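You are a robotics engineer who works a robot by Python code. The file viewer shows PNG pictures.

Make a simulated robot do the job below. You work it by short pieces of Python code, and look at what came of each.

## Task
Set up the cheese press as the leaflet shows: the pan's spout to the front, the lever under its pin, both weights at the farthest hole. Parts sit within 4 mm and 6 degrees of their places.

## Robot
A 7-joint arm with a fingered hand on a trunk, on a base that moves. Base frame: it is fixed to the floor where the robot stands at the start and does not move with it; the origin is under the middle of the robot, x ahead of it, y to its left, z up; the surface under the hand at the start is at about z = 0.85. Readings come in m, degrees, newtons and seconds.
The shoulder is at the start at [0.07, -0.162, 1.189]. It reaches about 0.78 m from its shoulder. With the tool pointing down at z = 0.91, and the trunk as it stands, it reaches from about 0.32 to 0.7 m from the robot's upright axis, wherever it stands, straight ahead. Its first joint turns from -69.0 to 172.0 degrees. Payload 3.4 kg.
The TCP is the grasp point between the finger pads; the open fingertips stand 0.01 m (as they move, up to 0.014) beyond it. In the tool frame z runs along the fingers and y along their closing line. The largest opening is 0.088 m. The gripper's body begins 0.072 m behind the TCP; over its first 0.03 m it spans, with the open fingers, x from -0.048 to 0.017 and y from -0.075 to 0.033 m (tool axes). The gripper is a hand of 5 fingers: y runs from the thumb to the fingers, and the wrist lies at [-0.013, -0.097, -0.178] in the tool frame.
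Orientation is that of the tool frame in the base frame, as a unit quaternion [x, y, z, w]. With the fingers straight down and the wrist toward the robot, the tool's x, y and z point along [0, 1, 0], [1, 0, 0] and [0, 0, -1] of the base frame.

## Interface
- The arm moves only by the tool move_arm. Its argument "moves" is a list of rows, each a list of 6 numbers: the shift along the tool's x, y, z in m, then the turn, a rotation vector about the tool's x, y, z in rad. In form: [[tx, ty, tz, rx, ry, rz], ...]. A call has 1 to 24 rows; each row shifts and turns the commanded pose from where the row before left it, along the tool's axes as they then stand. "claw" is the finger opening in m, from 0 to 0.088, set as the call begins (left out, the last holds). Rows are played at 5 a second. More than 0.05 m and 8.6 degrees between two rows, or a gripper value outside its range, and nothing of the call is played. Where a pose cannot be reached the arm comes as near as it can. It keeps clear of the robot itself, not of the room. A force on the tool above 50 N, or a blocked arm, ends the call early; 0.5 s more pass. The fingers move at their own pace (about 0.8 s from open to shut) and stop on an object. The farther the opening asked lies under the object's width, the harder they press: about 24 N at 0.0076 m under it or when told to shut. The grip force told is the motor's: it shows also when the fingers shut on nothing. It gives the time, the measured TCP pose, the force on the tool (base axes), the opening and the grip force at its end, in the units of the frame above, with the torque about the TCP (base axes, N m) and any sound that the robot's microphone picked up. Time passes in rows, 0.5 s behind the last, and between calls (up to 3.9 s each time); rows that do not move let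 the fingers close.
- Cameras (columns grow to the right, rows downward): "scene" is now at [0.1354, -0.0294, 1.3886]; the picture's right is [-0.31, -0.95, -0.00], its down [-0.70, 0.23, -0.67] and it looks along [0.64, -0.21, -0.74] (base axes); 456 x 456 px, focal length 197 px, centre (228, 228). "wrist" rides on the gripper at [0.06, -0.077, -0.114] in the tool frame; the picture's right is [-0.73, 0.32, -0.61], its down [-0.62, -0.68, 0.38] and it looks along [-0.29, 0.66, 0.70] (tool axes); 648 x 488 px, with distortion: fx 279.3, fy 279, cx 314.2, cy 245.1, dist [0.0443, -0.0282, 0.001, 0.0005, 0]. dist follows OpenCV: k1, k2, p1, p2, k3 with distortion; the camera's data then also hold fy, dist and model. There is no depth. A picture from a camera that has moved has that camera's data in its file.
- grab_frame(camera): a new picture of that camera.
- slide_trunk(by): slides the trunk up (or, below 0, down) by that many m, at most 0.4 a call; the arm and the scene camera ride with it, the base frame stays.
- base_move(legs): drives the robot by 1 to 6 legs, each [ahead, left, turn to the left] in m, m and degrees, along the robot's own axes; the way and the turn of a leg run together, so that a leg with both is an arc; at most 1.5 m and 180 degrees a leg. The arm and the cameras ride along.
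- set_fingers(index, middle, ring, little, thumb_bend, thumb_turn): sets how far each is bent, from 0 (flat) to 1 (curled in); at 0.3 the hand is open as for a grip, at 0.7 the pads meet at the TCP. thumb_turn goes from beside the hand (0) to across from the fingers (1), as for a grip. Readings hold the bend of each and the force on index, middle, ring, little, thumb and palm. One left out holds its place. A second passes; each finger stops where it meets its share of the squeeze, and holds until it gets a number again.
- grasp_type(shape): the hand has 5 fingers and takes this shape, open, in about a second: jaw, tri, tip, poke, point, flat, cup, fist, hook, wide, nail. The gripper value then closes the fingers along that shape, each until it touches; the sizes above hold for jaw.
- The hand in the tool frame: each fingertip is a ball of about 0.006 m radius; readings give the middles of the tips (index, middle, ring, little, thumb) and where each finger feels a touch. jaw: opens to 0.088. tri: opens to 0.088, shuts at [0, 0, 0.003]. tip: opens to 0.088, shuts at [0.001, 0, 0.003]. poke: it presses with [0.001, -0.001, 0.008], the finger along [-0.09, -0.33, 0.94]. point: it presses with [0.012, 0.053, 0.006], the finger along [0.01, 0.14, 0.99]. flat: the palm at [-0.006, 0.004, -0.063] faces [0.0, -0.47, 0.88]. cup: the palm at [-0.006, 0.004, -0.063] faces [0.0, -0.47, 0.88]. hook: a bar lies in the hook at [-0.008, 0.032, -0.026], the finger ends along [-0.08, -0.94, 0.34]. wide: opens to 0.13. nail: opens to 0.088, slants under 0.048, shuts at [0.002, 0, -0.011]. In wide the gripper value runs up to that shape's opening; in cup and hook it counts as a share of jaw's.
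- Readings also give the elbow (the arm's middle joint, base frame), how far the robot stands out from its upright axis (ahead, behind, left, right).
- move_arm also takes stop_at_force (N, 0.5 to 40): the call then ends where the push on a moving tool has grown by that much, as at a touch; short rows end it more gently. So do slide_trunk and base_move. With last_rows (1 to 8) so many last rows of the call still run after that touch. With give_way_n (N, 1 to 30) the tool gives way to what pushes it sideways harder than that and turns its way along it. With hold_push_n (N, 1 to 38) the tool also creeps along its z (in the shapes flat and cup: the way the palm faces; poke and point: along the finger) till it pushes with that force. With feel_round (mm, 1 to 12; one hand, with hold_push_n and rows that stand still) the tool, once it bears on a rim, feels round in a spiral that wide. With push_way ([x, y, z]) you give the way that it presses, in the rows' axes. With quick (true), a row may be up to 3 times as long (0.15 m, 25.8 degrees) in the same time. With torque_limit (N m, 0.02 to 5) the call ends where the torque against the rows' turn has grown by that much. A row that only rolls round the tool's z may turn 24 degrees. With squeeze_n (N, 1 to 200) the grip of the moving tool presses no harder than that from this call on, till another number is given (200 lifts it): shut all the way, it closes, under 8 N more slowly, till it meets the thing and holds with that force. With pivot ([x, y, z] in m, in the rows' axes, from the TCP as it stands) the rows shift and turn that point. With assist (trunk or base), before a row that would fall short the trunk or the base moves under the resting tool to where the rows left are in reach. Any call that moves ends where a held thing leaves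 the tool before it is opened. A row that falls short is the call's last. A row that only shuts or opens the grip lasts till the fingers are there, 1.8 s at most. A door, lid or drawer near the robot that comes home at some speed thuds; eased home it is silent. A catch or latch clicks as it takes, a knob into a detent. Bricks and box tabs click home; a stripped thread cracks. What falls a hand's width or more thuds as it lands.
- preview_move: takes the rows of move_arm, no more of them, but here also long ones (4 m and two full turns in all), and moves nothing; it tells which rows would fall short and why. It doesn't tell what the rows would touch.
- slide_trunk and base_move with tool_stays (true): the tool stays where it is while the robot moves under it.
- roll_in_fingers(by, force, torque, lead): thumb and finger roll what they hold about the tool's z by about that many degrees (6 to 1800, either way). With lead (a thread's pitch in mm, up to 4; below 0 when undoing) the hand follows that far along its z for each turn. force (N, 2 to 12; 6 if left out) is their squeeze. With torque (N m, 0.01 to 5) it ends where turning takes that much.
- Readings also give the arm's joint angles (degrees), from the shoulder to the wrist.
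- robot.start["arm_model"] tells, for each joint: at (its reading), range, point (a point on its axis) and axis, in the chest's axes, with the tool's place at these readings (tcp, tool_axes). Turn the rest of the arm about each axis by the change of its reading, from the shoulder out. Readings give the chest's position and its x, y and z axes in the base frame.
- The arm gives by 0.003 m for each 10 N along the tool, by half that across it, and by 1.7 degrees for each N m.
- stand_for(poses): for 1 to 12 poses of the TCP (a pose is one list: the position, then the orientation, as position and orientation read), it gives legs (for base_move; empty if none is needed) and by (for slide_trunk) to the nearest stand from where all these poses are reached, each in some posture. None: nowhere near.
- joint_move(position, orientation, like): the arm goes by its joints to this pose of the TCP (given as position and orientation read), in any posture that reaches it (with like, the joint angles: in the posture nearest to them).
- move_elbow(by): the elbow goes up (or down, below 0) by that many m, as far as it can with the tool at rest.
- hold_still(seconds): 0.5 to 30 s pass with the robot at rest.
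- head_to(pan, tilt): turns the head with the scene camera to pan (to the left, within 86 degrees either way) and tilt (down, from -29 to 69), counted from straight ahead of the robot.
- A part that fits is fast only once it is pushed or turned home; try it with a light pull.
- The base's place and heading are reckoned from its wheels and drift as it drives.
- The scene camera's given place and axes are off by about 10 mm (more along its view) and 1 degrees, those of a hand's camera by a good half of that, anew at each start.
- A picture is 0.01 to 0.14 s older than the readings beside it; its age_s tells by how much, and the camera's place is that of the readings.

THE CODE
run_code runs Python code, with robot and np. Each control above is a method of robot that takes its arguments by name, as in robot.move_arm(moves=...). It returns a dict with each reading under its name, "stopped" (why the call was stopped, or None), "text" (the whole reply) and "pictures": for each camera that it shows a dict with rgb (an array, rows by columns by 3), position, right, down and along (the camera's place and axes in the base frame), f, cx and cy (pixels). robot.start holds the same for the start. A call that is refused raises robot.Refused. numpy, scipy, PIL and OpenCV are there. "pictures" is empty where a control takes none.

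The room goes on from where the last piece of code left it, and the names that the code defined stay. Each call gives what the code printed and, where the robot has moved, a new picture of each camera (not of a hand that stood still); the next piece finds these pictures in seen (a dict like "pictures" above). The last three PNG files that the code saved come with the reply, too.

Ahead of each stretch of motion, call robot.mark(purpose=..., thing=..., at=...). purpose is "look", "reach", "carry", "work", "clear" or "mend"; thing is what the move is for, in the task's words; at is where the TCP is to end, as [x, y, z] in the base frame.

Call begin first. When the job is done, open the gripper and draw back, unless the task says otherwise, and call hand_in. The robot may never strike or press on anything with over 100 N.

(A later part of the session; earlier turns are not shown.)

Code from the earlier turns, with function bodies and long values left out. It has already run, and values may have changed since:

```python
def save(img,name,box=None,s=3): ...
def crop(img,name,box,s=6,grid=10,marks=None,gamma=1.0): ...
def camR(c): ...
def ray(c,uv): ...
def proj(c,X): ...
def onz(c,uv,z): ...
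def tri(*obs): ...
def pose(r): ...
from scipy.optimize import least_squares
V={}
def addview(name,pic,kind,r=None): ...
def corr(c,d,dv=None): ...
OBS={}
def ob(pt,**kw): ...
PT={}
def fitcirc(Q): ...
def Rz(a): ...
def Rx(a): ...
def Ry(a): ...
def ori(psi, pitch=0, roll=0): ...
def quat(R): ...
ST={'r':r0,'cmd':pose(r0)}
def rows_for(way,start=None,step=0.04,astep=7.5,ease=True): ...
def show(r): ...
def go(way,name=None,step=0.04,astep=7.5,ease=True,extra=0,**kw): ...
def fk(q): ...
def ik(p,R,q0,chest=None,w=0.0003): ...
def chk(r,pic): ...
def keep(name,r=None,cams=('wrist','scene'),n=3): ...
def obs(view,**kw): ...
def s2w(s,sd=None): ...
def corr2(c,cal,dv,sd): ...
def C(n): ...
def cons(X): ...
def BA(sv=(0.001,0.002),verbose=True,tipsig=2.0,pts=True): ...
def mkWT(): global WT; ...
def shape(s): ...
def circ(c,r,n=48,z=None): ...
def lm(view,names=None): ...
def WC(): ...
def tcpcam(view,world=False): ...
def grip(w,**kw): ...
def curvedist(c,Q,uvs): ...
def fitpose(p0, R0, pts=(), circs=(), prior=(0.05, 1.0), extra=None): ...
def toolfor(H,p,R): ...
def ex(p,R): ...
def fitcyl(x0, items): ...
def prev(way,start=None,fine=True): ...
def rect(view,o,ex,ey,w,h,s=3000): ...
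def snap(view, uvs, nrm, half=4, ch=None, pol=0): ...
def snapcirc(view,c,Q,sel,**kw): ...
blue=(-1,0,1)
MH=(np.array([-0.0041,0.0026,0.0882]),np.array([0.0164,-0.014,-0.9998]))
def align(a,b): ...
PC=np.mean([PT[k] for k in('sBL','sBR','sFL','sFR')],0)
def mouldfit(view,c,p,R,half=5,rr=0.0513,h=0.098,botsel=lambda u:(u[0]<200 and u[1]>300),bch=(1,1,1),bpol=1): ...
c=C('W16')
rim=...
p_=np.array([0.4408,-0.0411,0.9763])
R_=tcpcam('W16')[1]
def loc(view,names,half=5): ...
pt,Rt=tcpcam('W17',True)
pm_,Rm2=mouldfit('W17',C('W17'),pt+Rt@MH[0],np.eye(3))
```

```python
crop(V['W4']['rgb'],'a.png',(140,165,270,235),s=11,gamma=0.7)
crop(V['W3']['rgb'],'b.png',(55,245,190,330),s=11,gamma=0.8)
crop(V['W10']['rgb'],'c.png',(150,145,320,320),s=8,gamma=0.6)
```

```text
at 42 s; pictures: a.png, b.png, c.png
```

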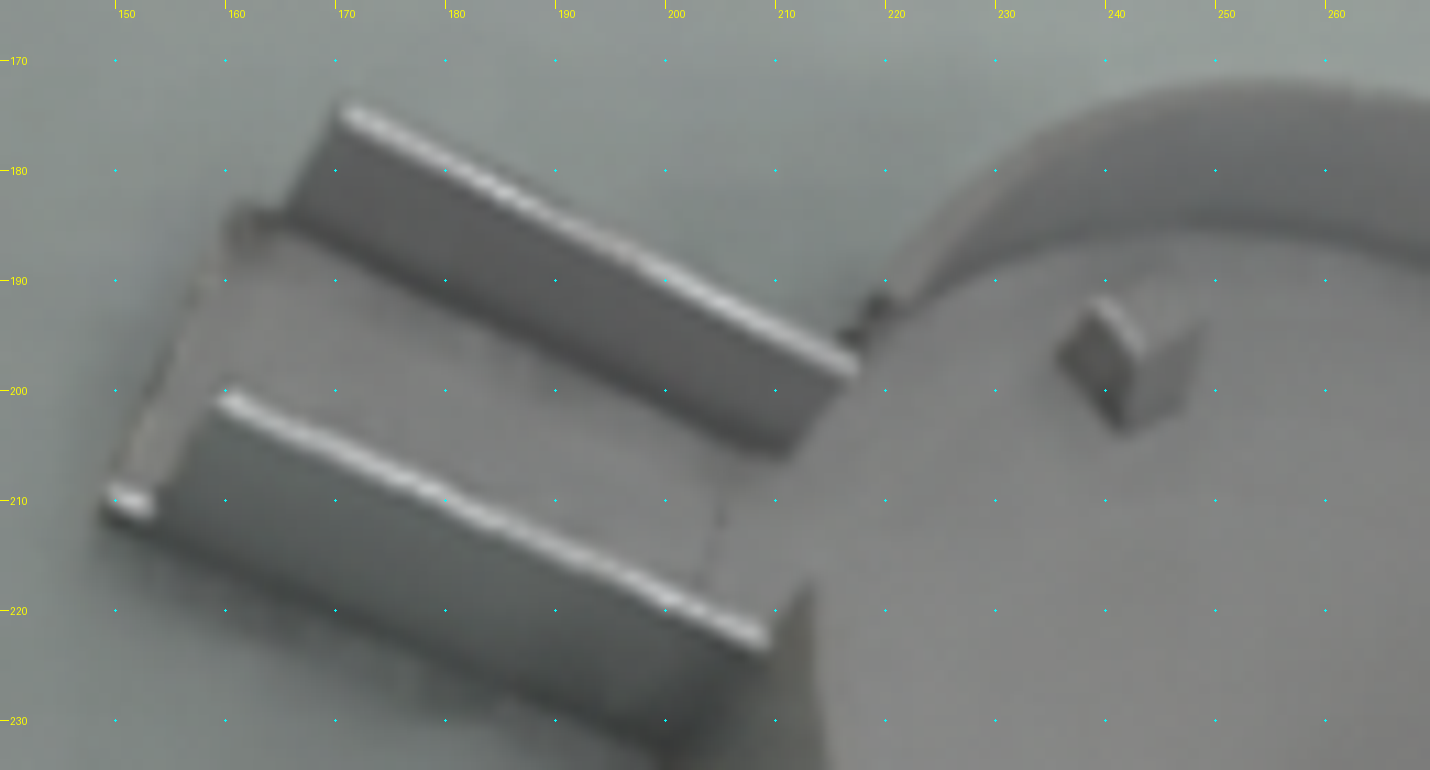

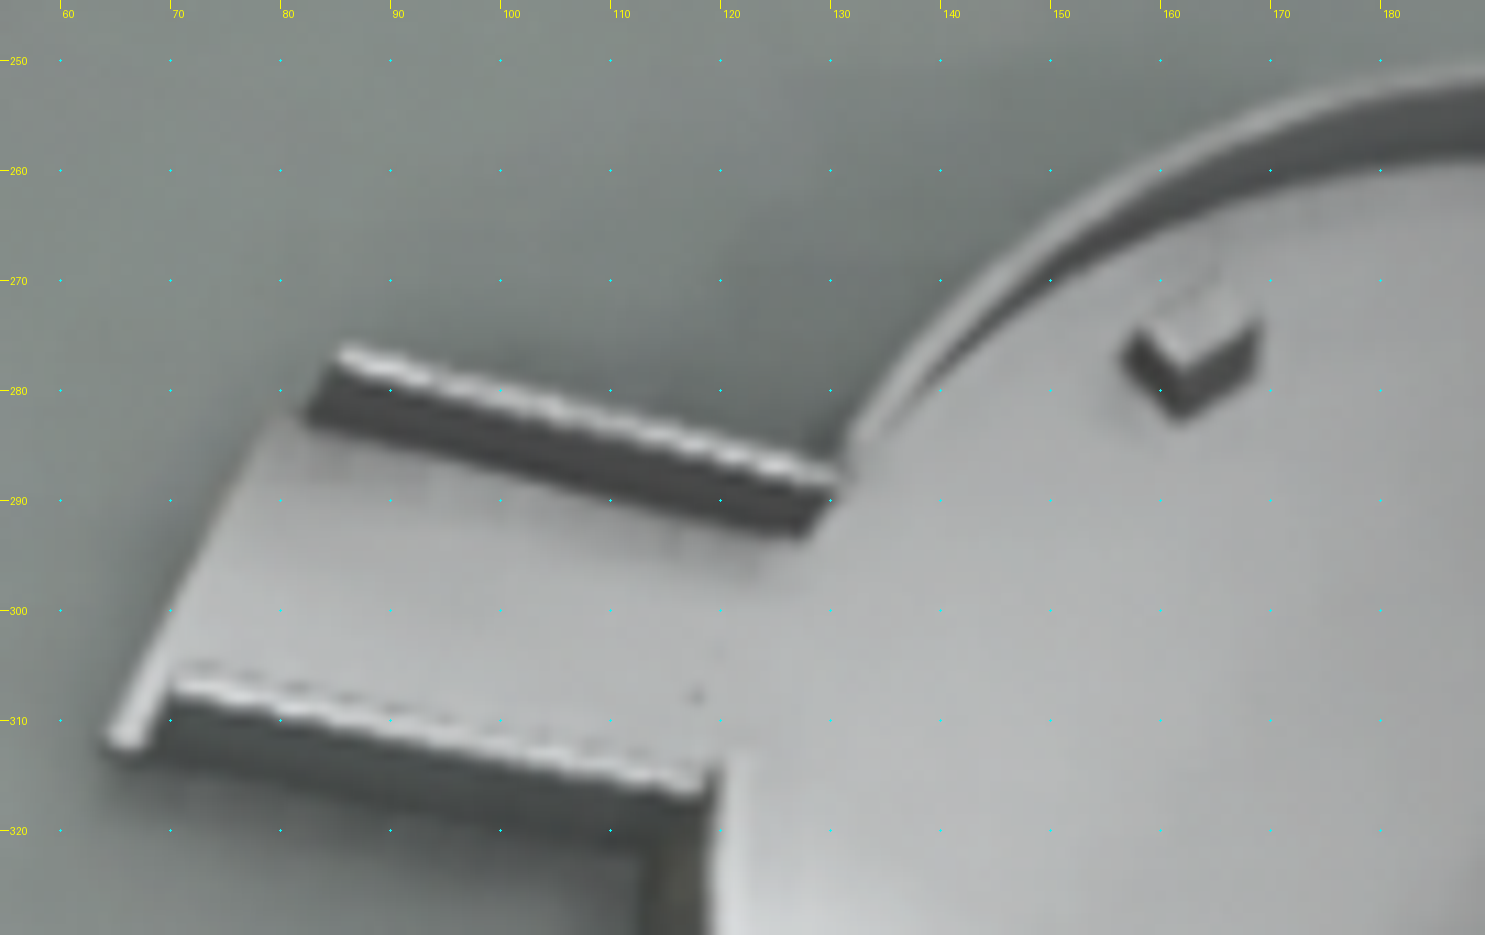

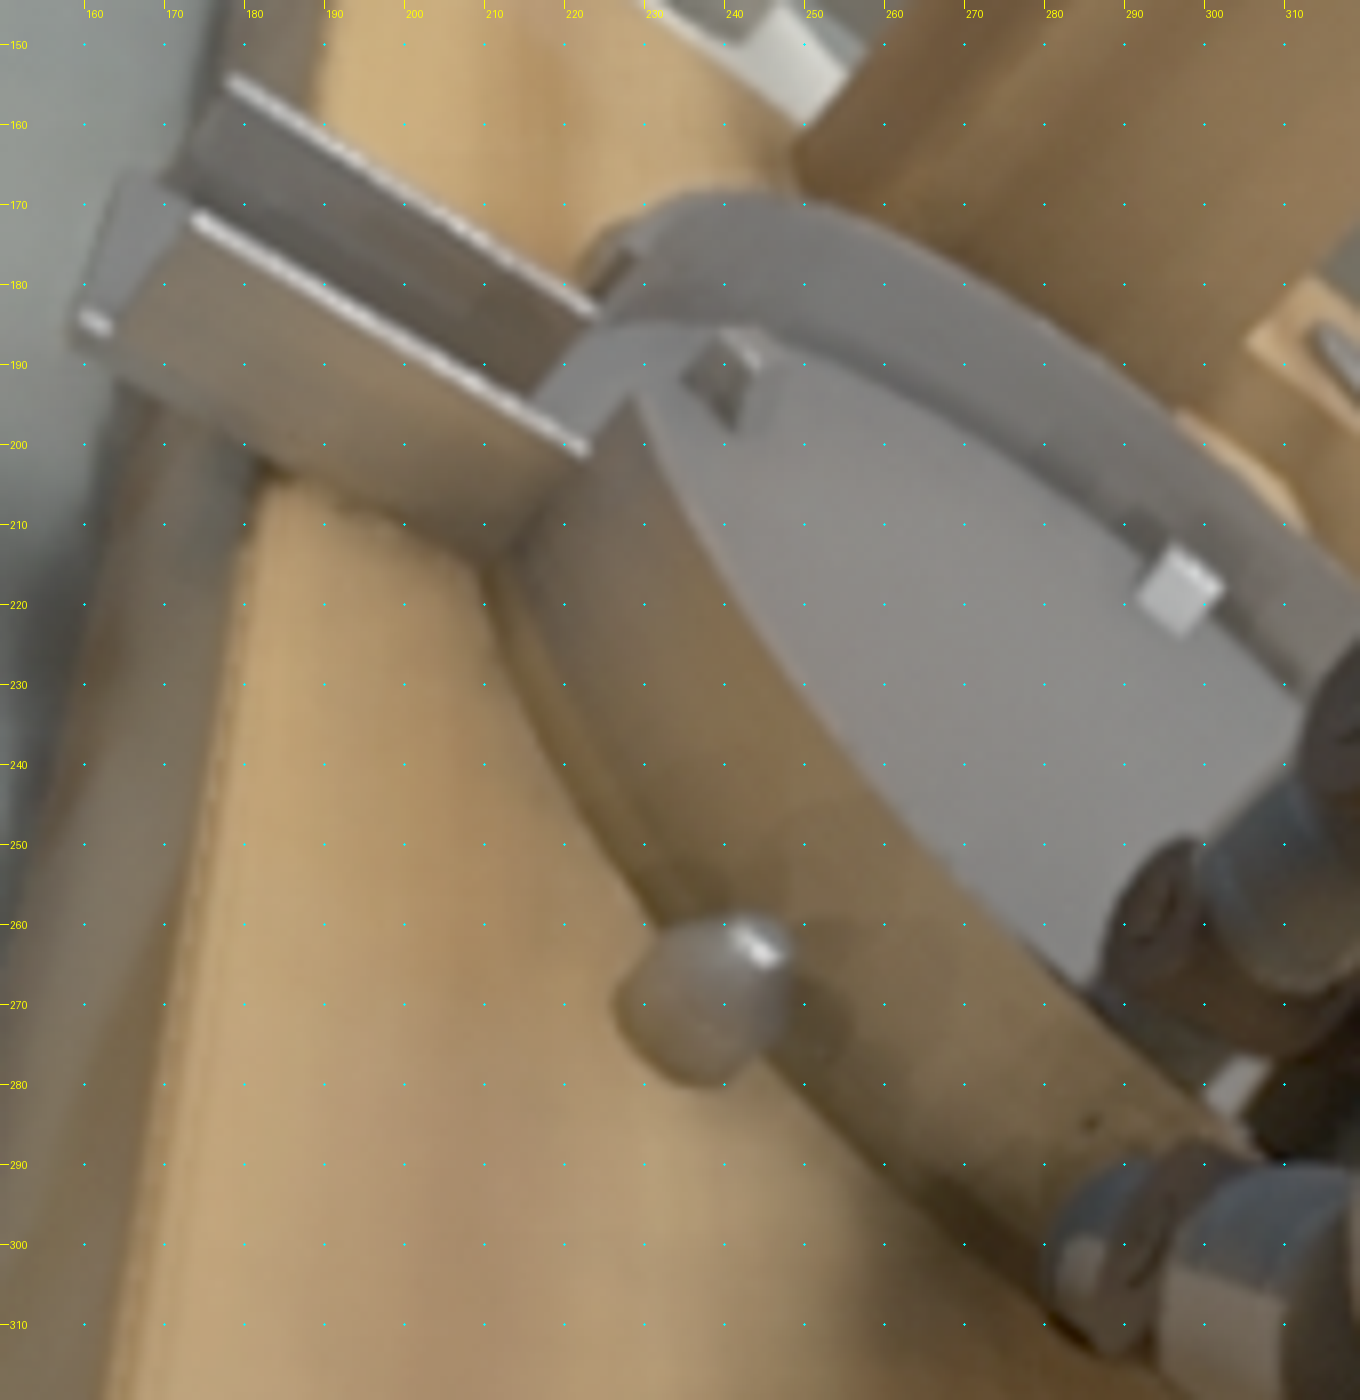

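```python
for k,(a,b) in dict(studbot=((161.7,283.2),(241.5,204.3)),studtop=((162,278),(243.5,196.7)),studbot2=((168.5,278.5),(247,201.7)),studtop2=((169.3,273),(249.3,193.5)),studbot3=((156,277),(235.3,197)),junc=((127.7,293.7),(211,206.5)),junc2=((82,283),(165.3,184)),spRb=((63.5,313.3),(148.3,211.3)),rimR=((120,313.7),(213.2,217)),outbot=((112.3,322.5),(200,232.3))).items():
    X,e=tri((C('W3'),a),(C('W4'),b));print(k,X,np.linalg.norm(X[:2]-np.mean([PT['pn%d'%i] for i in range(1,6)],0)[:2]),e)
print(PT['bFRb'],PT['bFR'],PT['tableFL'])
obs('W10',sFR=(237.7,269.5))
crop(V['W10']['rgb'],'a.png',(150,60,300,170),s=8,gamma=0.8,marks=lm('W10'))
crop(V['W16']['rgb'],'b.png',(50,345,170,450),s=10,gamma=1.5)
```

```text
studbot [ 0.3686 -0.443   0.8551] 0.052887415523226275 [array([0.2, 0.1]), array([-0.2, -0.2])]
studtop [ 0.366  -0.4425  0.8618] 0.05552933040514066 [array([0.2, 0.2]), array([-0.2, -0.2])]
studbot2 [ 0.3714 -0.4354  0.8544] 0.05324724623416073 [array([0.3, 0.2]), array([-0.3, -0.3])]
studtop2 [ 0.3687 -0.4347  0.8618] 0.055949574261198155 [array([0.2, 0.1]), array([-0.2, -0.2])]
studbot3 [ 0.3619 -0.4401  0.8548] 0.060213989610336936 [array([0.3, 0.2]), array([-0.3, -0.2])]
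junc [ 0.3516 -0.4648  0.8551] 0.0675643772340193 [array([0.2, 0.1]), array([-0.2, -0.2])]
junc2 [ 0.3222 -0.4727  0.8561] 0.09762988016696011 [array([0.3, 0.1]), array([-0.3, -0.2])]
spRb [ 0.3259 -0.4959  0.853 ] 0.09992429377779488 [array([-0., -0.]), array([0., 0.])]
rimR [ 0.3553 -0.4887  0.8715] 0.07004683267714246 [array([0.1, 0.1]), array([-0.1, -0.1])]
outbot [ 0.355  -0.4894  0.8545] 0.07060642675648969 [array([0.3, 0.2]), array([-0.3, -0.3])]
[ 0.3315 -0.3068  0.8517] [ 0.3314 -0.3071  0.8797] [0.3645 0.3166 0.8508]
at 42 s; pictures: a.png, b.png
```

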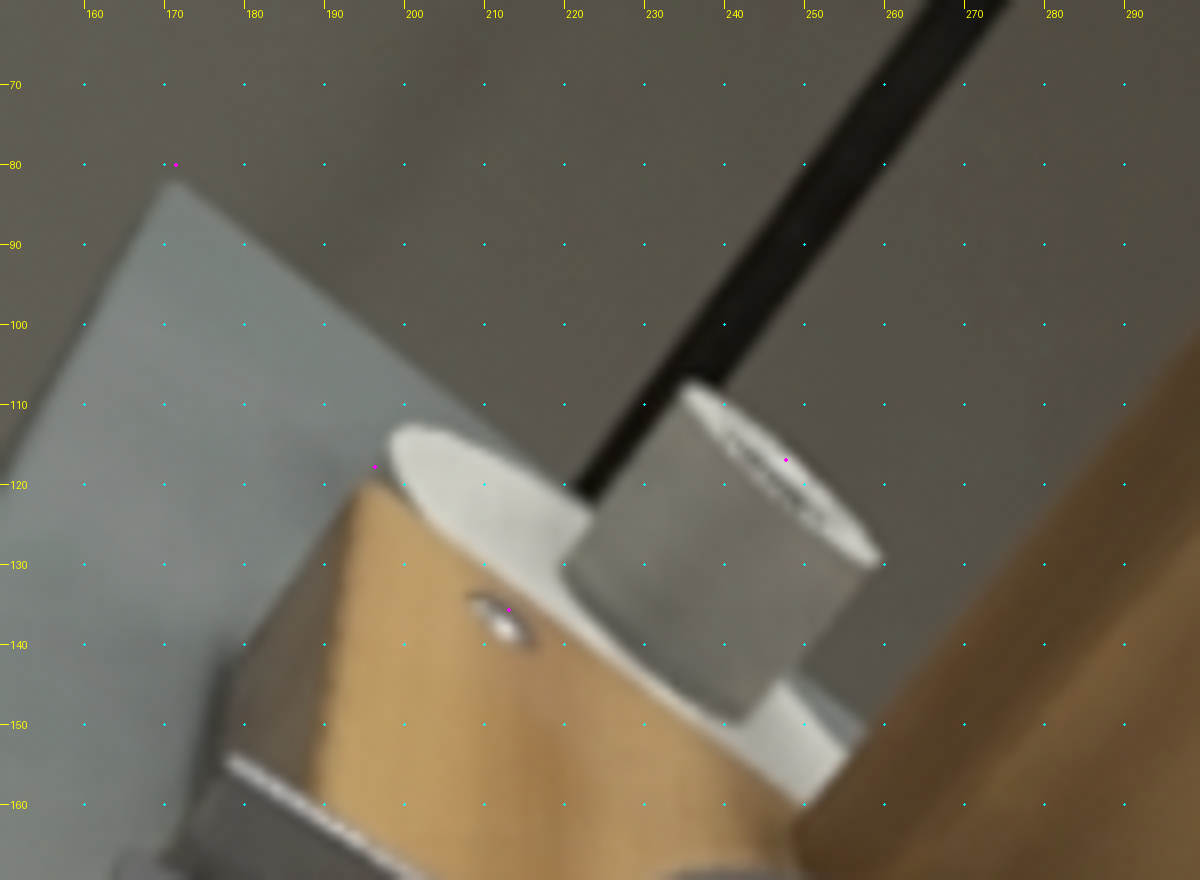

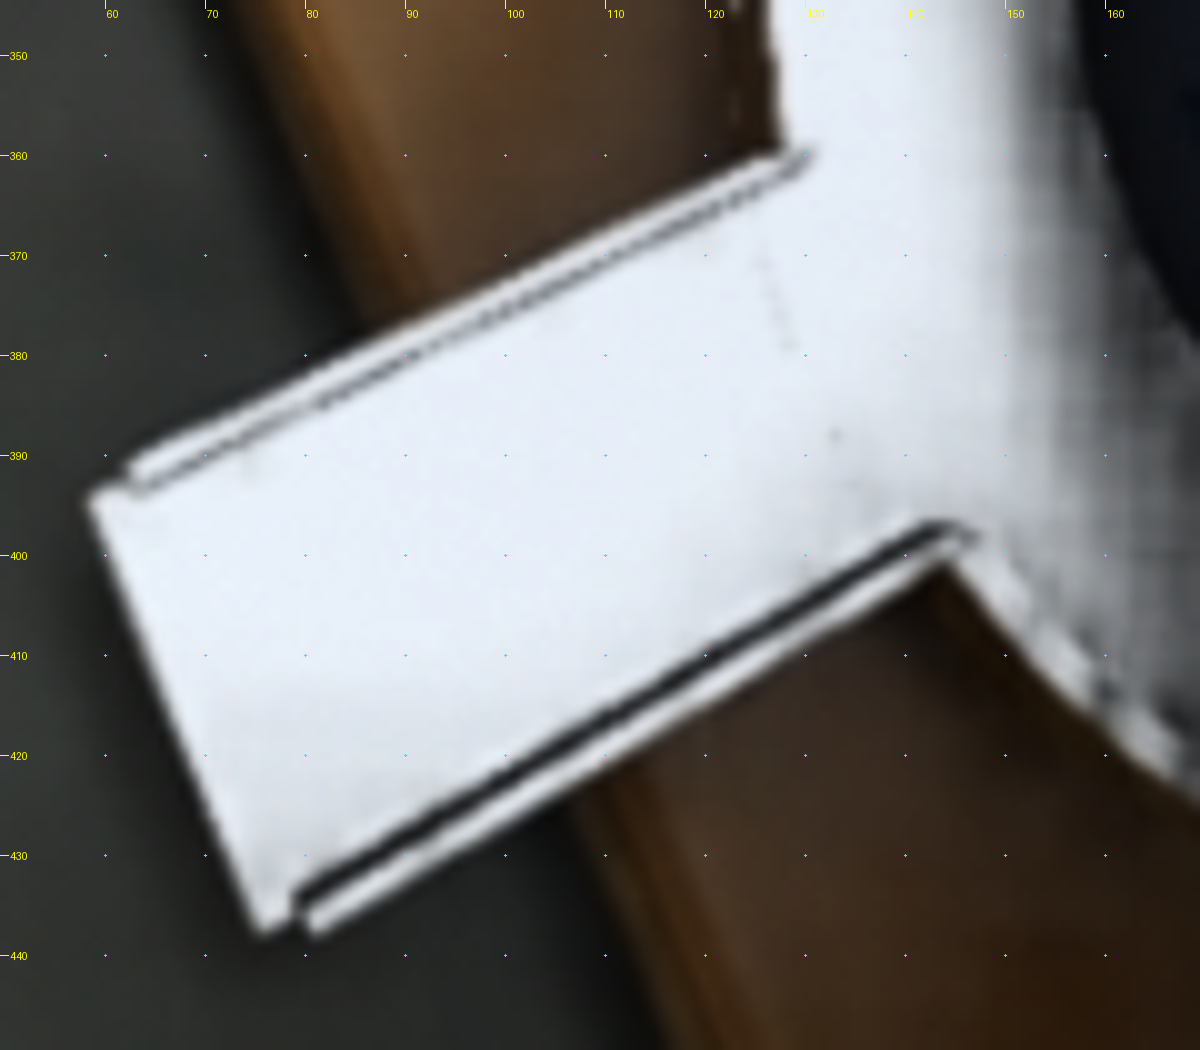

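```python
obs('W10',tableFL=(171,81.7),bFL=(195,119),scrFL=(212.3,137),folltop=(246.7,118.7))
BA(sv=(0.0013,0.002),verbose=False)
for k,(a,b) in dict(spLo=((178.3,154.7),(62.7,391.3)),spRo=((174,171.7),(80.5,437)),spRi=((222.7,200.7),(145,398.5)),spLi=((224.3,183.7),(129,359.5)),pn4bot=((241.7,199),(155.5,320)),pn4top=((244.5,191),(153,317))).items():
    print(k,*tri((C('W10'),a),(C('W16'),b)))
c=C('W10')
for z in (0.880,0.882,0.884): print(z,np.round([np.linalg.norm(onz(c,u,z)[:2]-[0.4428,-0.0436]) for u in [(211,224),(217,238),(229,257),(250,283),(265,296),(278,307)]],4))
print(PT['sFR'],PT['scrFL'],PT['bFL'],PT['postbotFR'])
# mould on the table, tied by the stud and leaflet
for v in ('W13','W12','W12a'):
    print(v,[ (k,np.round(proj(C(v),PT[k]),1)) for k in('sBR','lfBL')])
crop(V['W13']['rgb'],'a.png',(0,380,100,470),s=8,marks=lm('W13'))
```

```text
spLo [ 0.3474 -0.0199  0.8934] [array([0., 0.]), array([-0.,  0.])]
spRo [ 0.3446 -0.0439  0.8936] [array([-0.1, -0.1]), array([ 0.2, -0.1])]
spRi [ 0.374  -0.0471  0.8937] [array([0.5, 0.3]), array([-0.7,  0.2])]
spLi [ 0.3774 -0.0236  0.8939] [array([-0.6, -0.4]), array([ 0.9, -0.2])]
pn4bot [ 0.401  -0.0102  0.8849] [array([-0.2, -0.1]), array([ 0.4, -0.1])]
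pn4top [ 0.3993 -0.0082  0.8908] [array([-0.5, -0.3]), array([ 0.7, -0.1])]
0.88 [0.0695 0.0696 0.0693 0.0699 0.069  0.0695]
0.882 [0.0717 0.0721 0.0723 0.073  0.0722 0.0725]
0.884 [0.074  0.0748 0.0753 0.0762 0.0753 0.0756]
[ 0.3836 -0.091   0.8838] [0.3905 0.0974 0.8802] [0.3744 0.1179 0.8795] [0.4291 0.0495 0.8799]
W13 [('sBR', array([ 36.3, 428.2])), ('lfBL', array([270.4, 111.4]))]
W12 [('sBR', array([ 22.5, 443.6])), ('lfBL', array([267.3, 113.5]))]
W12a [('sBR', array([ 33.5, 438.3])), ('lfBL', array([274.9, 109.6]))]
at 42 s; pictures: a.png
```

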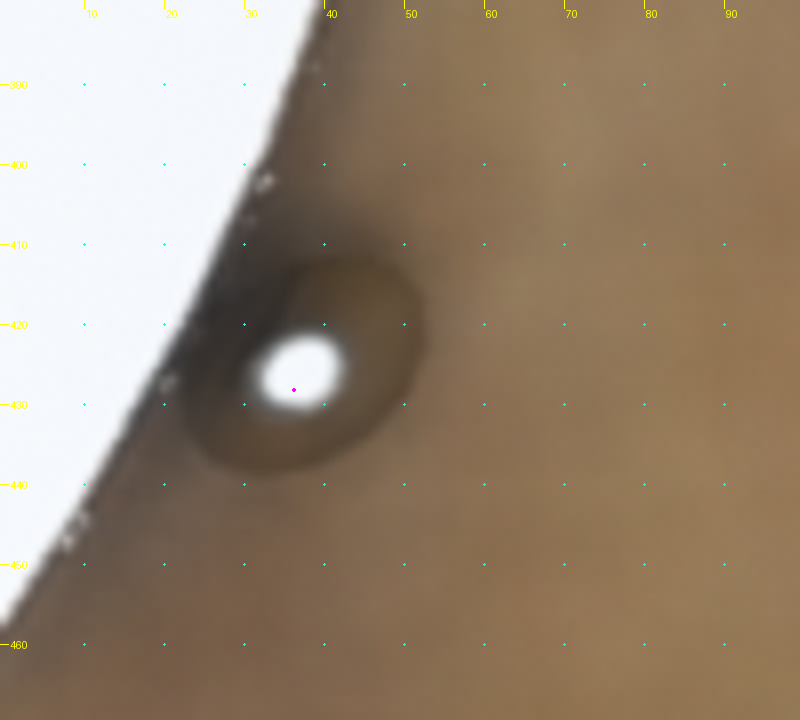

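```python
robot.mark(purpose='clear',thing='mould',at=[0.43,-0.045,1.04])
p_=np.array([0.4408,-0.0408,0.9765]);ST['cmd']=(p_,R_)
r=grip(0.122)
r=go([(p_+[0,0,0.03],R_),([0.425,-0.047,1.05],R_)],'18',step=0.025)
m=np.r_[lm('W18'),proj(C('W18'),circ([0.4425,-0.0438,0.983],0.0513)),proj(C('W18'),circ([0.4425,-0.0438,0.885],0.0513))]
crop(V['W18']['rgb'],'a.png',(80,200,340,460),s=5,gamma=0.8,marks=m)
crop(V['W18']['rgb'],'b.png',(0,0,400,260),s=3.6,gamma=0.8,marks=m)
```

```text
t 43.5 p [ 0.4412 -0.04    0.9749] err mm [ 0.4  0.8 -1.6] deg [-0.2  0.3 -0. ] F [0.1, -0.5, 0.2] T [0.04, -0.03, 0.02] w 0.1227 g 0.2 ff [0.0, 0.1, 0.0, 0.0, 0.0, 0.0] stopped None
   q [107.5, 7.5, -115.5, 112.6, 56.8, -58.4, 95.4] elbow [0.3684, -0.3275, 1.268] chest [0.0009, -0.1534, 1.1893]
   > mean force: [-0.21, -0.07, -0.24]
   > joints allow a turn about the tool's z of: [80.0, -40.0]
   tips [[0.0061, 0.0672, -0.0085], [-0.0088, 0.067, -0.0077], [-0.0228, 0.0665, -0.0112], [-0.0373, 0.062, -0.0281], [-0.0012, -0.0673, -0.0099]] [0.16, 0.18, 0.16, 0.04, 0.0, 1.0]
t 44.9 p [ 0.4248 -0.0491  1.0492] err mm [-0.2 -2.1 -0.8] deg [-0.   0.1 -0. ] F [0.0, 0.0, -0.1] T [0.06, -0.01, 0.02] w 0.1229 g 0.0 ff [0.1, 0.1, 0.0, 0.1, 0.1, 0.1] stopped None
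   q [116.8, 11.1, -109.3, 117.1, 68.7, -60.8, 91.0] elbow [0.3493, -0.347, 1.3196] chest [0.0013, -0.1538, 1.191]
   > joints allow a turn about the tool's z of: [70.0, -120.0]
at 45 s; pictures: scene, wrist, a.png, b.png
```

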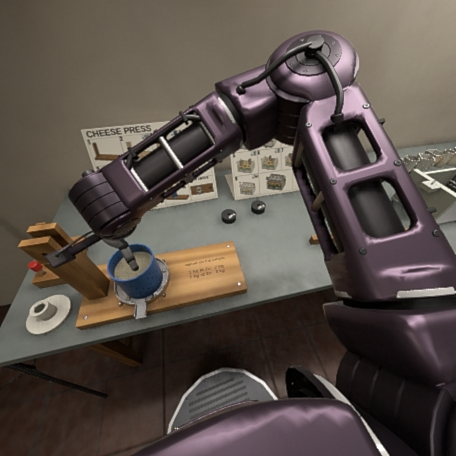

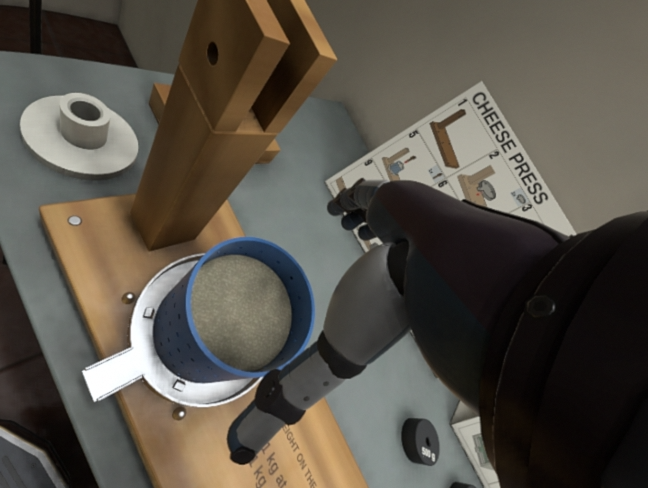

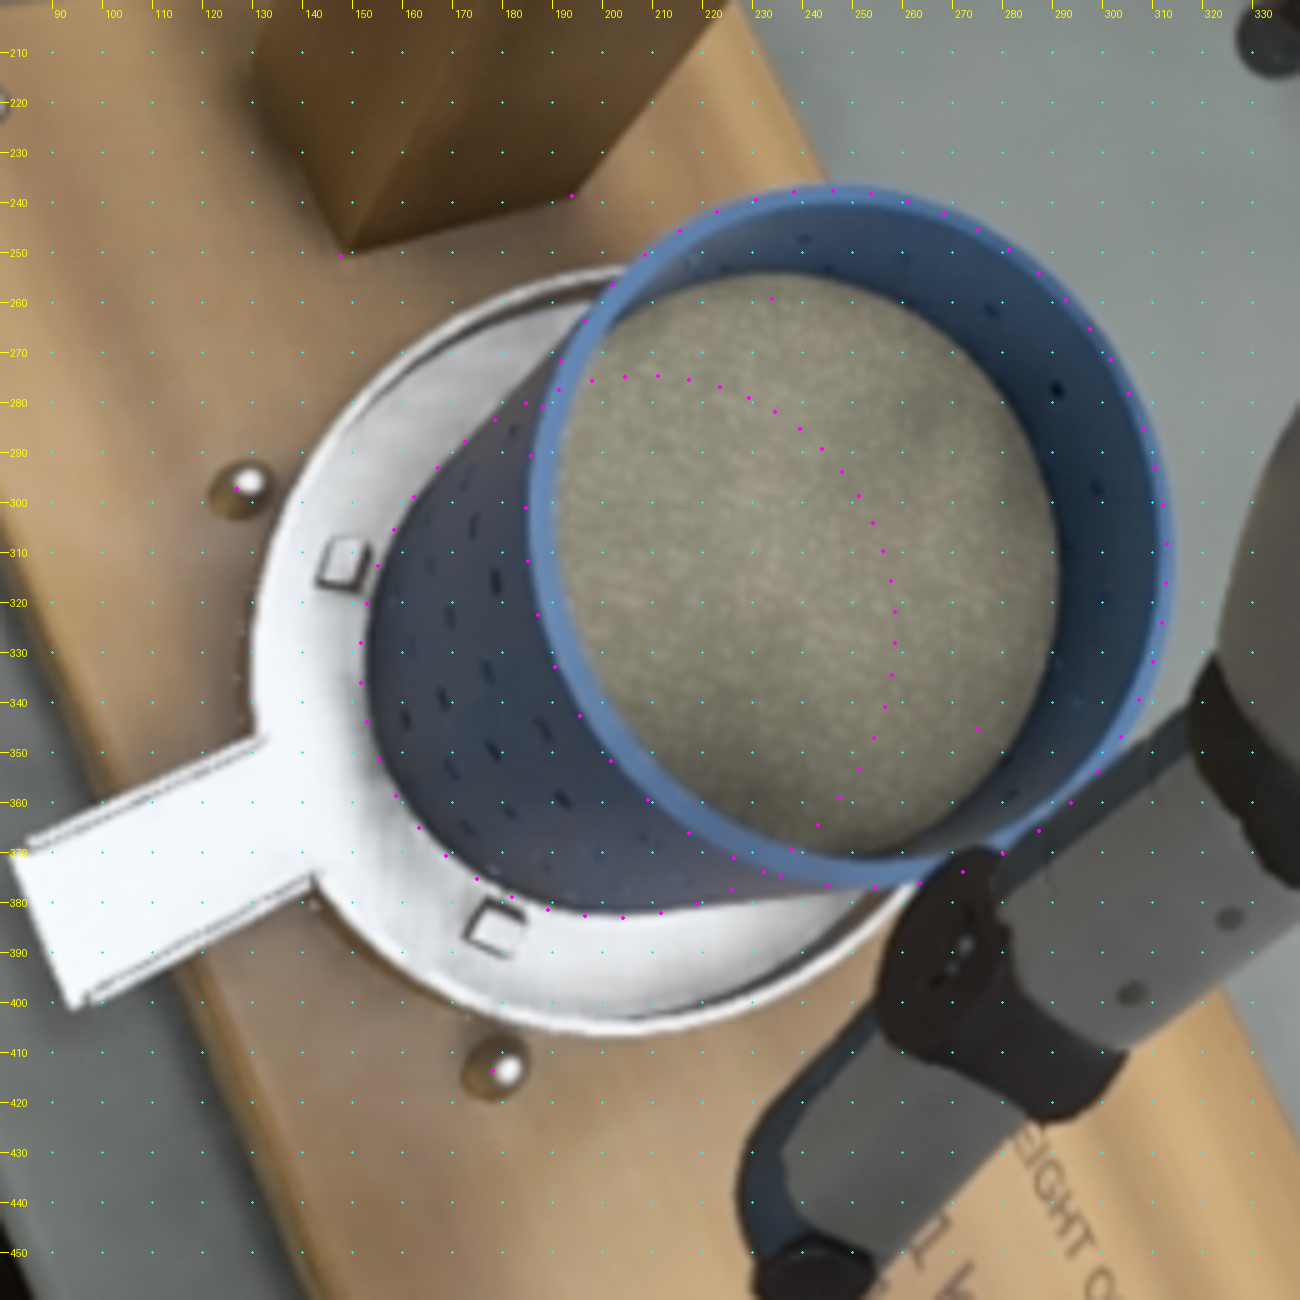

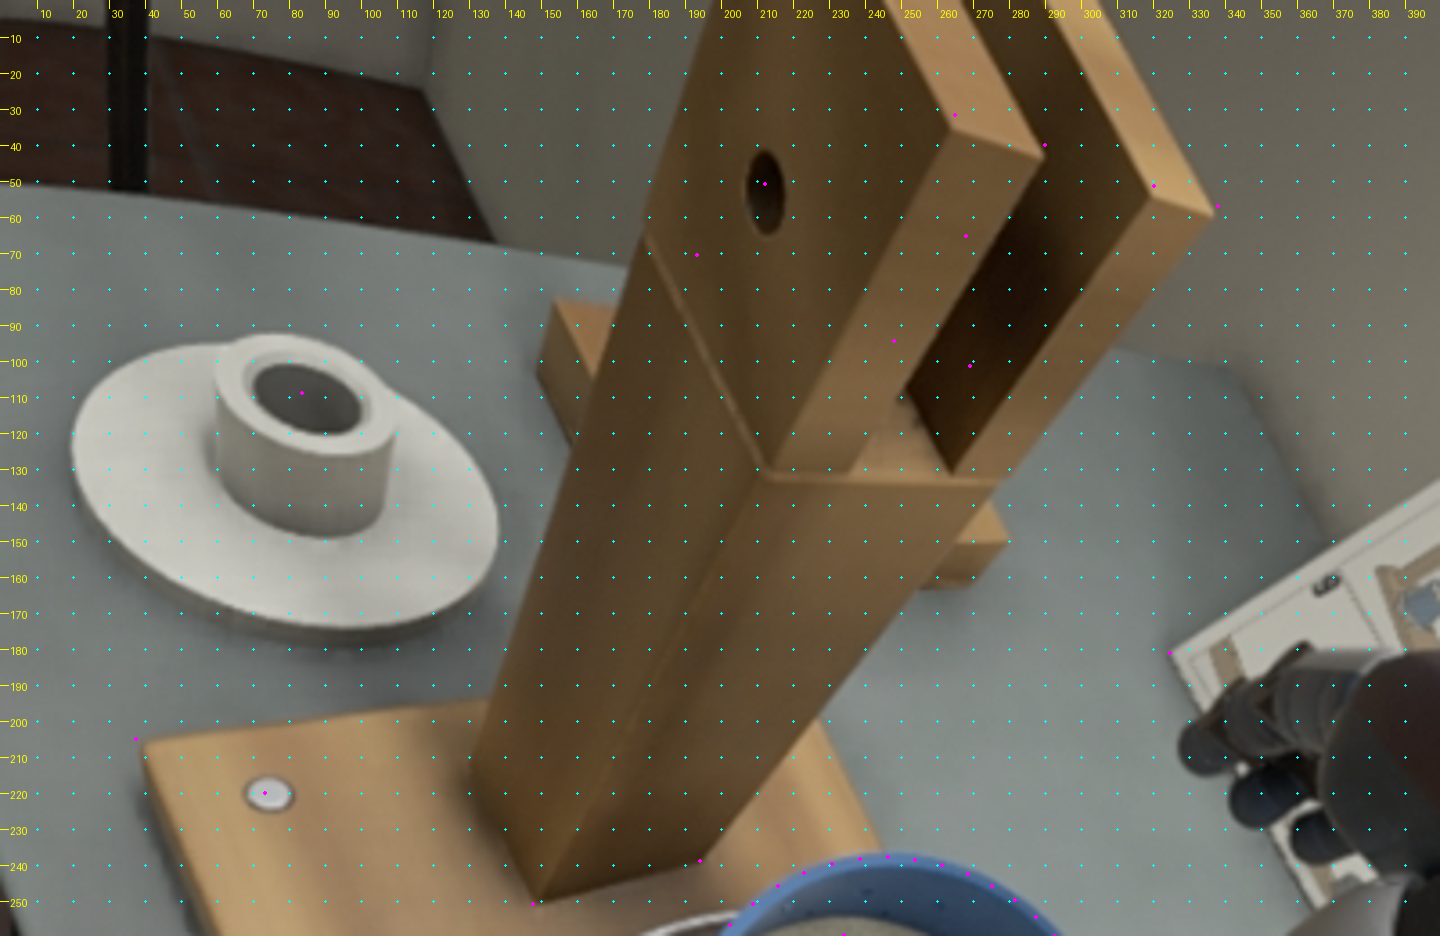

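```python
obs('W18',hole=(212.2,53.3),postFR=(263.8,35),postFRi=(290,43),postBRi=(319.5,53.7),postBR=(337.2,59.3),folltop=(84.5,109),scrFL=(74.4,220.3),bFL=(38.3,205.7),postbotFR=(148.7,250.7),postbotBR=(194.5,238.5),sFL=(128,297.2),sFR=(178.8,413.3),lfBL=(324.3,180.5),blkFL=(153.7,82.3),blkBR=(280,150))
obs('W0',blkBR=(131.5,189));obs('S0',blkFL=(91.3,266.3));obs('S1',blkFL=(30.3,282),blkBR=(83.3,234.7));obs('W15',blkFL=(154,44.3),blkBR=(296.3,129.3));obs('W8',blkFL=(305,191.7));obs('W11',blkBR=(148.3,91.5))
mkWT();BA(sv=(0.0013,0.002),pts=['sFR','sFL','sBR','sBL','hole','holeB','postFR','postFRi','postBRi','postBR','postFL','bFR','folltop','scrFL','blkFL','blkBR','pegtop','pintop'])
PC=np.mean([PT[k] for k in('sBL','sBR','sFL','sFR')],0);print(PC)
def fitring(x0,specs,fixz=None,half=3,it=3):
    # horizontal circle (cx,cy,z,r) from several views; specs: (view,sel,ch,pol)
    x=np.array(x0,float)
    for k in range(it):
        E=[(v,snapcirc(v,C(v),circ(x[:3],x[3],60),sel,ch=ch,pol=pol,half=half)) for v,sel,ch,pol in specs]
        def f(y):
            o=[curvedist(C(v),circ(y[:3],y[3],120),e) for v,e in E if len(e)]
            if fixz is not None:o.append([(y[2]-fixz)*1e4])
            return np.concatenate(o)
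        s=least_squares(f,x,x_scale=0.001,loss='soft_l1',f_scale=0.5);x=s.x;half=2
    print(x,'rms',np.sqrt((s.fun**2).mean()).round(2),len(s.fun));return x
al=lambda u:True
print('mould top outer');MT=fitring([0.4425,-0.0438,0.983,0.0513],[('W18',lambda u:u[1]<350,(-0.6,0,1),-1),('S18',lambda u:u[1]>255,(-0.6,0,1),-1)])
print('curd');fitring([0.4425,-0.0438,0.95,0.0485],[('W18',lambda u:u[0]>205 and u[1]<345 and not(u[0]<240 and u[1]>300),(1,0.5,0),-1)],half=5)
print('inner');fitring([0.4425,-0.0438,MT[2],0.0485],[('W18',lambda u:u[1]<330 and u[0]>215,(0,0.5,1),1)],fixz=MT[2])
```

```text
[ 0.059  -0.0774 -0.1123] [[-0.7261  0.3225 -0.6072]
 [-0.6232 -0.6818  0.3831]
 [-0.2905  0.6566  0.6961]]
S0 33 rms 0.22 dv [ 0.3  0.6  0.3 -0.2 -0.5  0. ] []
S1 33 rms 0.21 dv [ 0.3 -0.1  0.3  0.6 -0.2 -0.3] []
S16 4 rms 0.15 dv [-0.1 -0.3 -0.2 -0.5  0.2 -0.4] []
S3 7 rms 0.12 dv [ 0.  -0.   0.   0.2 -0.5  0.2] []
S8 3 rms 0.15 dv [-0.4 -0.  -0.2 -0.1  0.6  0.1] []
S9 3 rms 0.15 dv [-0.4 -0.  -0.2 -0.2  0.6  0.1] []
W0 22 rms 0.26 dv [ 0.4  0.2  1.1 -1.1  0.1  0.8] []
W1 15 rms 0.27 dv [-0.9  0.   2.  -0.3  0.7 -0.7] []
W10 5 rms 0.21 dv [ 0.4  0.2  1.   1.1 -0.2  0.7] []
W11 3 rms 0.15 dv [ 0.2 -0.2 -1.7 -0.8  0.6 -0.6] []
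W15 10 rms 0.28 dv [-0.1  0.2 -0.3 -0.9 -0.7  0.2] []
W16 7 rms 0.16 dv [-0.7 -1.1  0.4 -0.5  0.2  0.3] []
W18 15 rms 0.23 dv [-0.5  0.3  0.9 -0.4  0.8 -0.9] []
W3 26 rms 0.33 dv [ 0.  -0.2  0.3  2.3  2.   0.1] [('folltop', [0.8, 1.2])]
W4 17 rms 0.31 dv [-0.3  0.1 -0.3  0.2  0.5 -0.6] [('folltop', [0.6, 1.4])]
W8 12 rms 7.56 dv [ 0.6  1.1 -0.1 -0.3 -0.4  0.9] [('blkFL', [-30.8, -20.5])]
W9 8 rms 0.22 dv [ 0.8 -0.3 -0.6 -0.1 -0.7 -0.4] []
tip S0 0 [-1.  -0.6]; tip S0 3 [ 0.2 -0.3]; tip S0 4 [-0.3 -0.8]; tip W0 0 [-1.8 -0.4]; tip W0 1 [-1.9  0.8]; tip W0 4 [ 2.3 -4.3]; tip S3 4 [0.8 0.4]; tip S3 0 [1.1 0.9]; tip W4 0 [-1.   2.4]; tip W4 1 [-3.1  1.8]; 
{'s': array([ 0.0001,  0.008 , -0.0035, -0.0094,  0.0185,  0.006 ]), 'w': array([ 0.0068, -0.0006, -0.0055, -0.003 ,  0.0143, -0.0072])} {0: array([-0.0004, -0.0012, -0.0003]), 1: array([0., 0., 0.])}
sd [0.0015 0.0014 0.0015 0.0021 0.0024 0.0022 0.0007 0.0007 0.001  0.0019 0.0015 0.0016]
postFL [0.4327 0.0933 1.1135] [0.0011 0.001  0.0008]
postFR [0.4281 0.0492 1.1133] [0.001  0.0009 0.0008]
postBR [0.4753 0.0444 1.1136] [0.0011 0.0009 0.0008]
hole [0.4303 0.0714 1.0832] [0.0011 0.0009 0.0008]
pegtop [0.5886 0.1659 0.9556] [0.0014 0.0012 0.001 ]
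pintop [0.5538 0.2164 0.9333] [0.0014 0.0014 0.0012]
sBL [0.5012 0.0049 0.8838] [0.001  0.0009 0.0009]
sBR [ 0.4903 -0.1018  0.8837] [0.0009 0.0008 0.0009]
sFL [0.3944 0.0157 0.8837] [0.001  0.0009 0.0009]
sFR [ 0.3835 -0.091   0.8837] [0.0009 0.0008 0.0009]
bFR [ 0.3314 -0.307   0.8793] [0.0009 0.0009 0.0009]
scrFL [0.3906 0.0973 0.8801] [0.0011 0.001  0.0009]
postFRi [0.4416 0.0478 1.1137] [0.0011 0.0009 0.0008]
postBRi [0.4614 0.0457 1.1134] [0.0011 0.0009 0.0008]
folltop [0.4386 0.1934 0.9002] [0.0013 0.0013 0.001 ]
holeB [0.4638 0.0677 1.0832] [0.0011 0.001  0.0008]
blkFL [0.538  0.25   0.8783] [0.0025 0.003  0.0029]
blkBR [0.6727 0.1311 0.883 ] [0.0017 0.0014 0.0016]
[ 0.4424 -0.0431  0.8837]
mould top outer
[ 0.4459 -0.044   0.9795  0.0535] rms 0.44 80
curd
[ 0.4415 -0.0437  0.9568  0.0472] rms 0.12 28
inner
[ 0.4453 -0.0441  0.9795  0.0501] rms 0.14 28
at 45 s; pictures: none, as the robot has not moved
```

```python
del OBS['blkFL']['W8'];BA(sv=(0.0013,0.002),verbose=False)
F0=PT['folltop']
def pts_ring(x0,items,fixz=None):
    def f(y):
        o=[curvedist(C(v),circ(y[:3],y[3],120),e) for v,e in items]
        if fixz is not None:o.append([(y[2]-fixz)*1e4])
        return np.concatenate(o)
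    s=least_squares(f,x0,x_scale=0.001);print(s.x,np.round(s.fun,1));return s.x
print('hub');HUB=pts_ring([*F0,0.02],[('W16',[(37,39),(55,27.7),(80,35),(101.7,60),(85,70),(55,61)]),('W18',[(59.3,102),(76,92),(100,101),(109.7,117),(93,126),(70,118.5)]),('W8',[(226.7,127),(251.3,147.3)]),('W9',[(229.7,114.5),(255,136)])])
print('socket');pts_ring([*F0,0.012],[('W16',[(50.7,45),(62,38.3),(80,44),(89.5,56.5),(78,63)])],fixz=HUB[2]-0.002)
print('chamfer');pts_ring([*F0,0.012],[('W16',[(47.3,42),(60,33.7),(82,40.5),(93,56)])],fixz=HUB[2])
print('disc');DISC=pts_ring([F0[0],F0[1],0.864,0.047],[('W16',[(0,50),(20,40.5),(120,74),(137.5,107),(125,129),(90,135.3),(40,124),(0,96.5)]),('W18',[(19.3,124),(35,100.5),(55,95),(125,120),(138,147),(125,167),(95,173.8),(55,165),(30,147)]),('W8',[(191,135),(196,131),(210,135),(199,149)])])
crop(V['W0']['rgb'],'a.png',(0,120,120,220),s=11)
crop(V['W8']['rgb'],'b.png',(290,160,380,230),s=13,gamma=0.8)
crop(V['W4']['rgb'],'c.png',(370,75,445,145),s=15,gamma=0.8)
```

```text
hub
[0.4394 0.1939 0.9    0.019 ] [-0.1  0.1 -0.4 -0.2  0.1 -0.1 -0.4  0.3 -0.2 -0.1 -0.1 -0.2  0.6  0.4  0.6  0.6]
socket
[0.4396 0.1942 0.898  0.0114] [ 0.1 -0.2  0.2  0.  -0.1 -0. ]
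chamfer
[0.4397 0.1943 0.9    0.0134] [ 0.1 -0.2  0.3 -0.1 -0. ]
disc
[0.4393 0.1931 0.8649 0.0478] [-0.4 -0.3 -0.3 -0.2  0.8 -0.1 -0.2 -0.3  0.2  0.1  0.3  0.4 -0.2 -0.5 -0.2  0.3 -0.1  0.4  0.   1.2  0.4]
at 45 s; pictures: a.png, b.png, c.png
```

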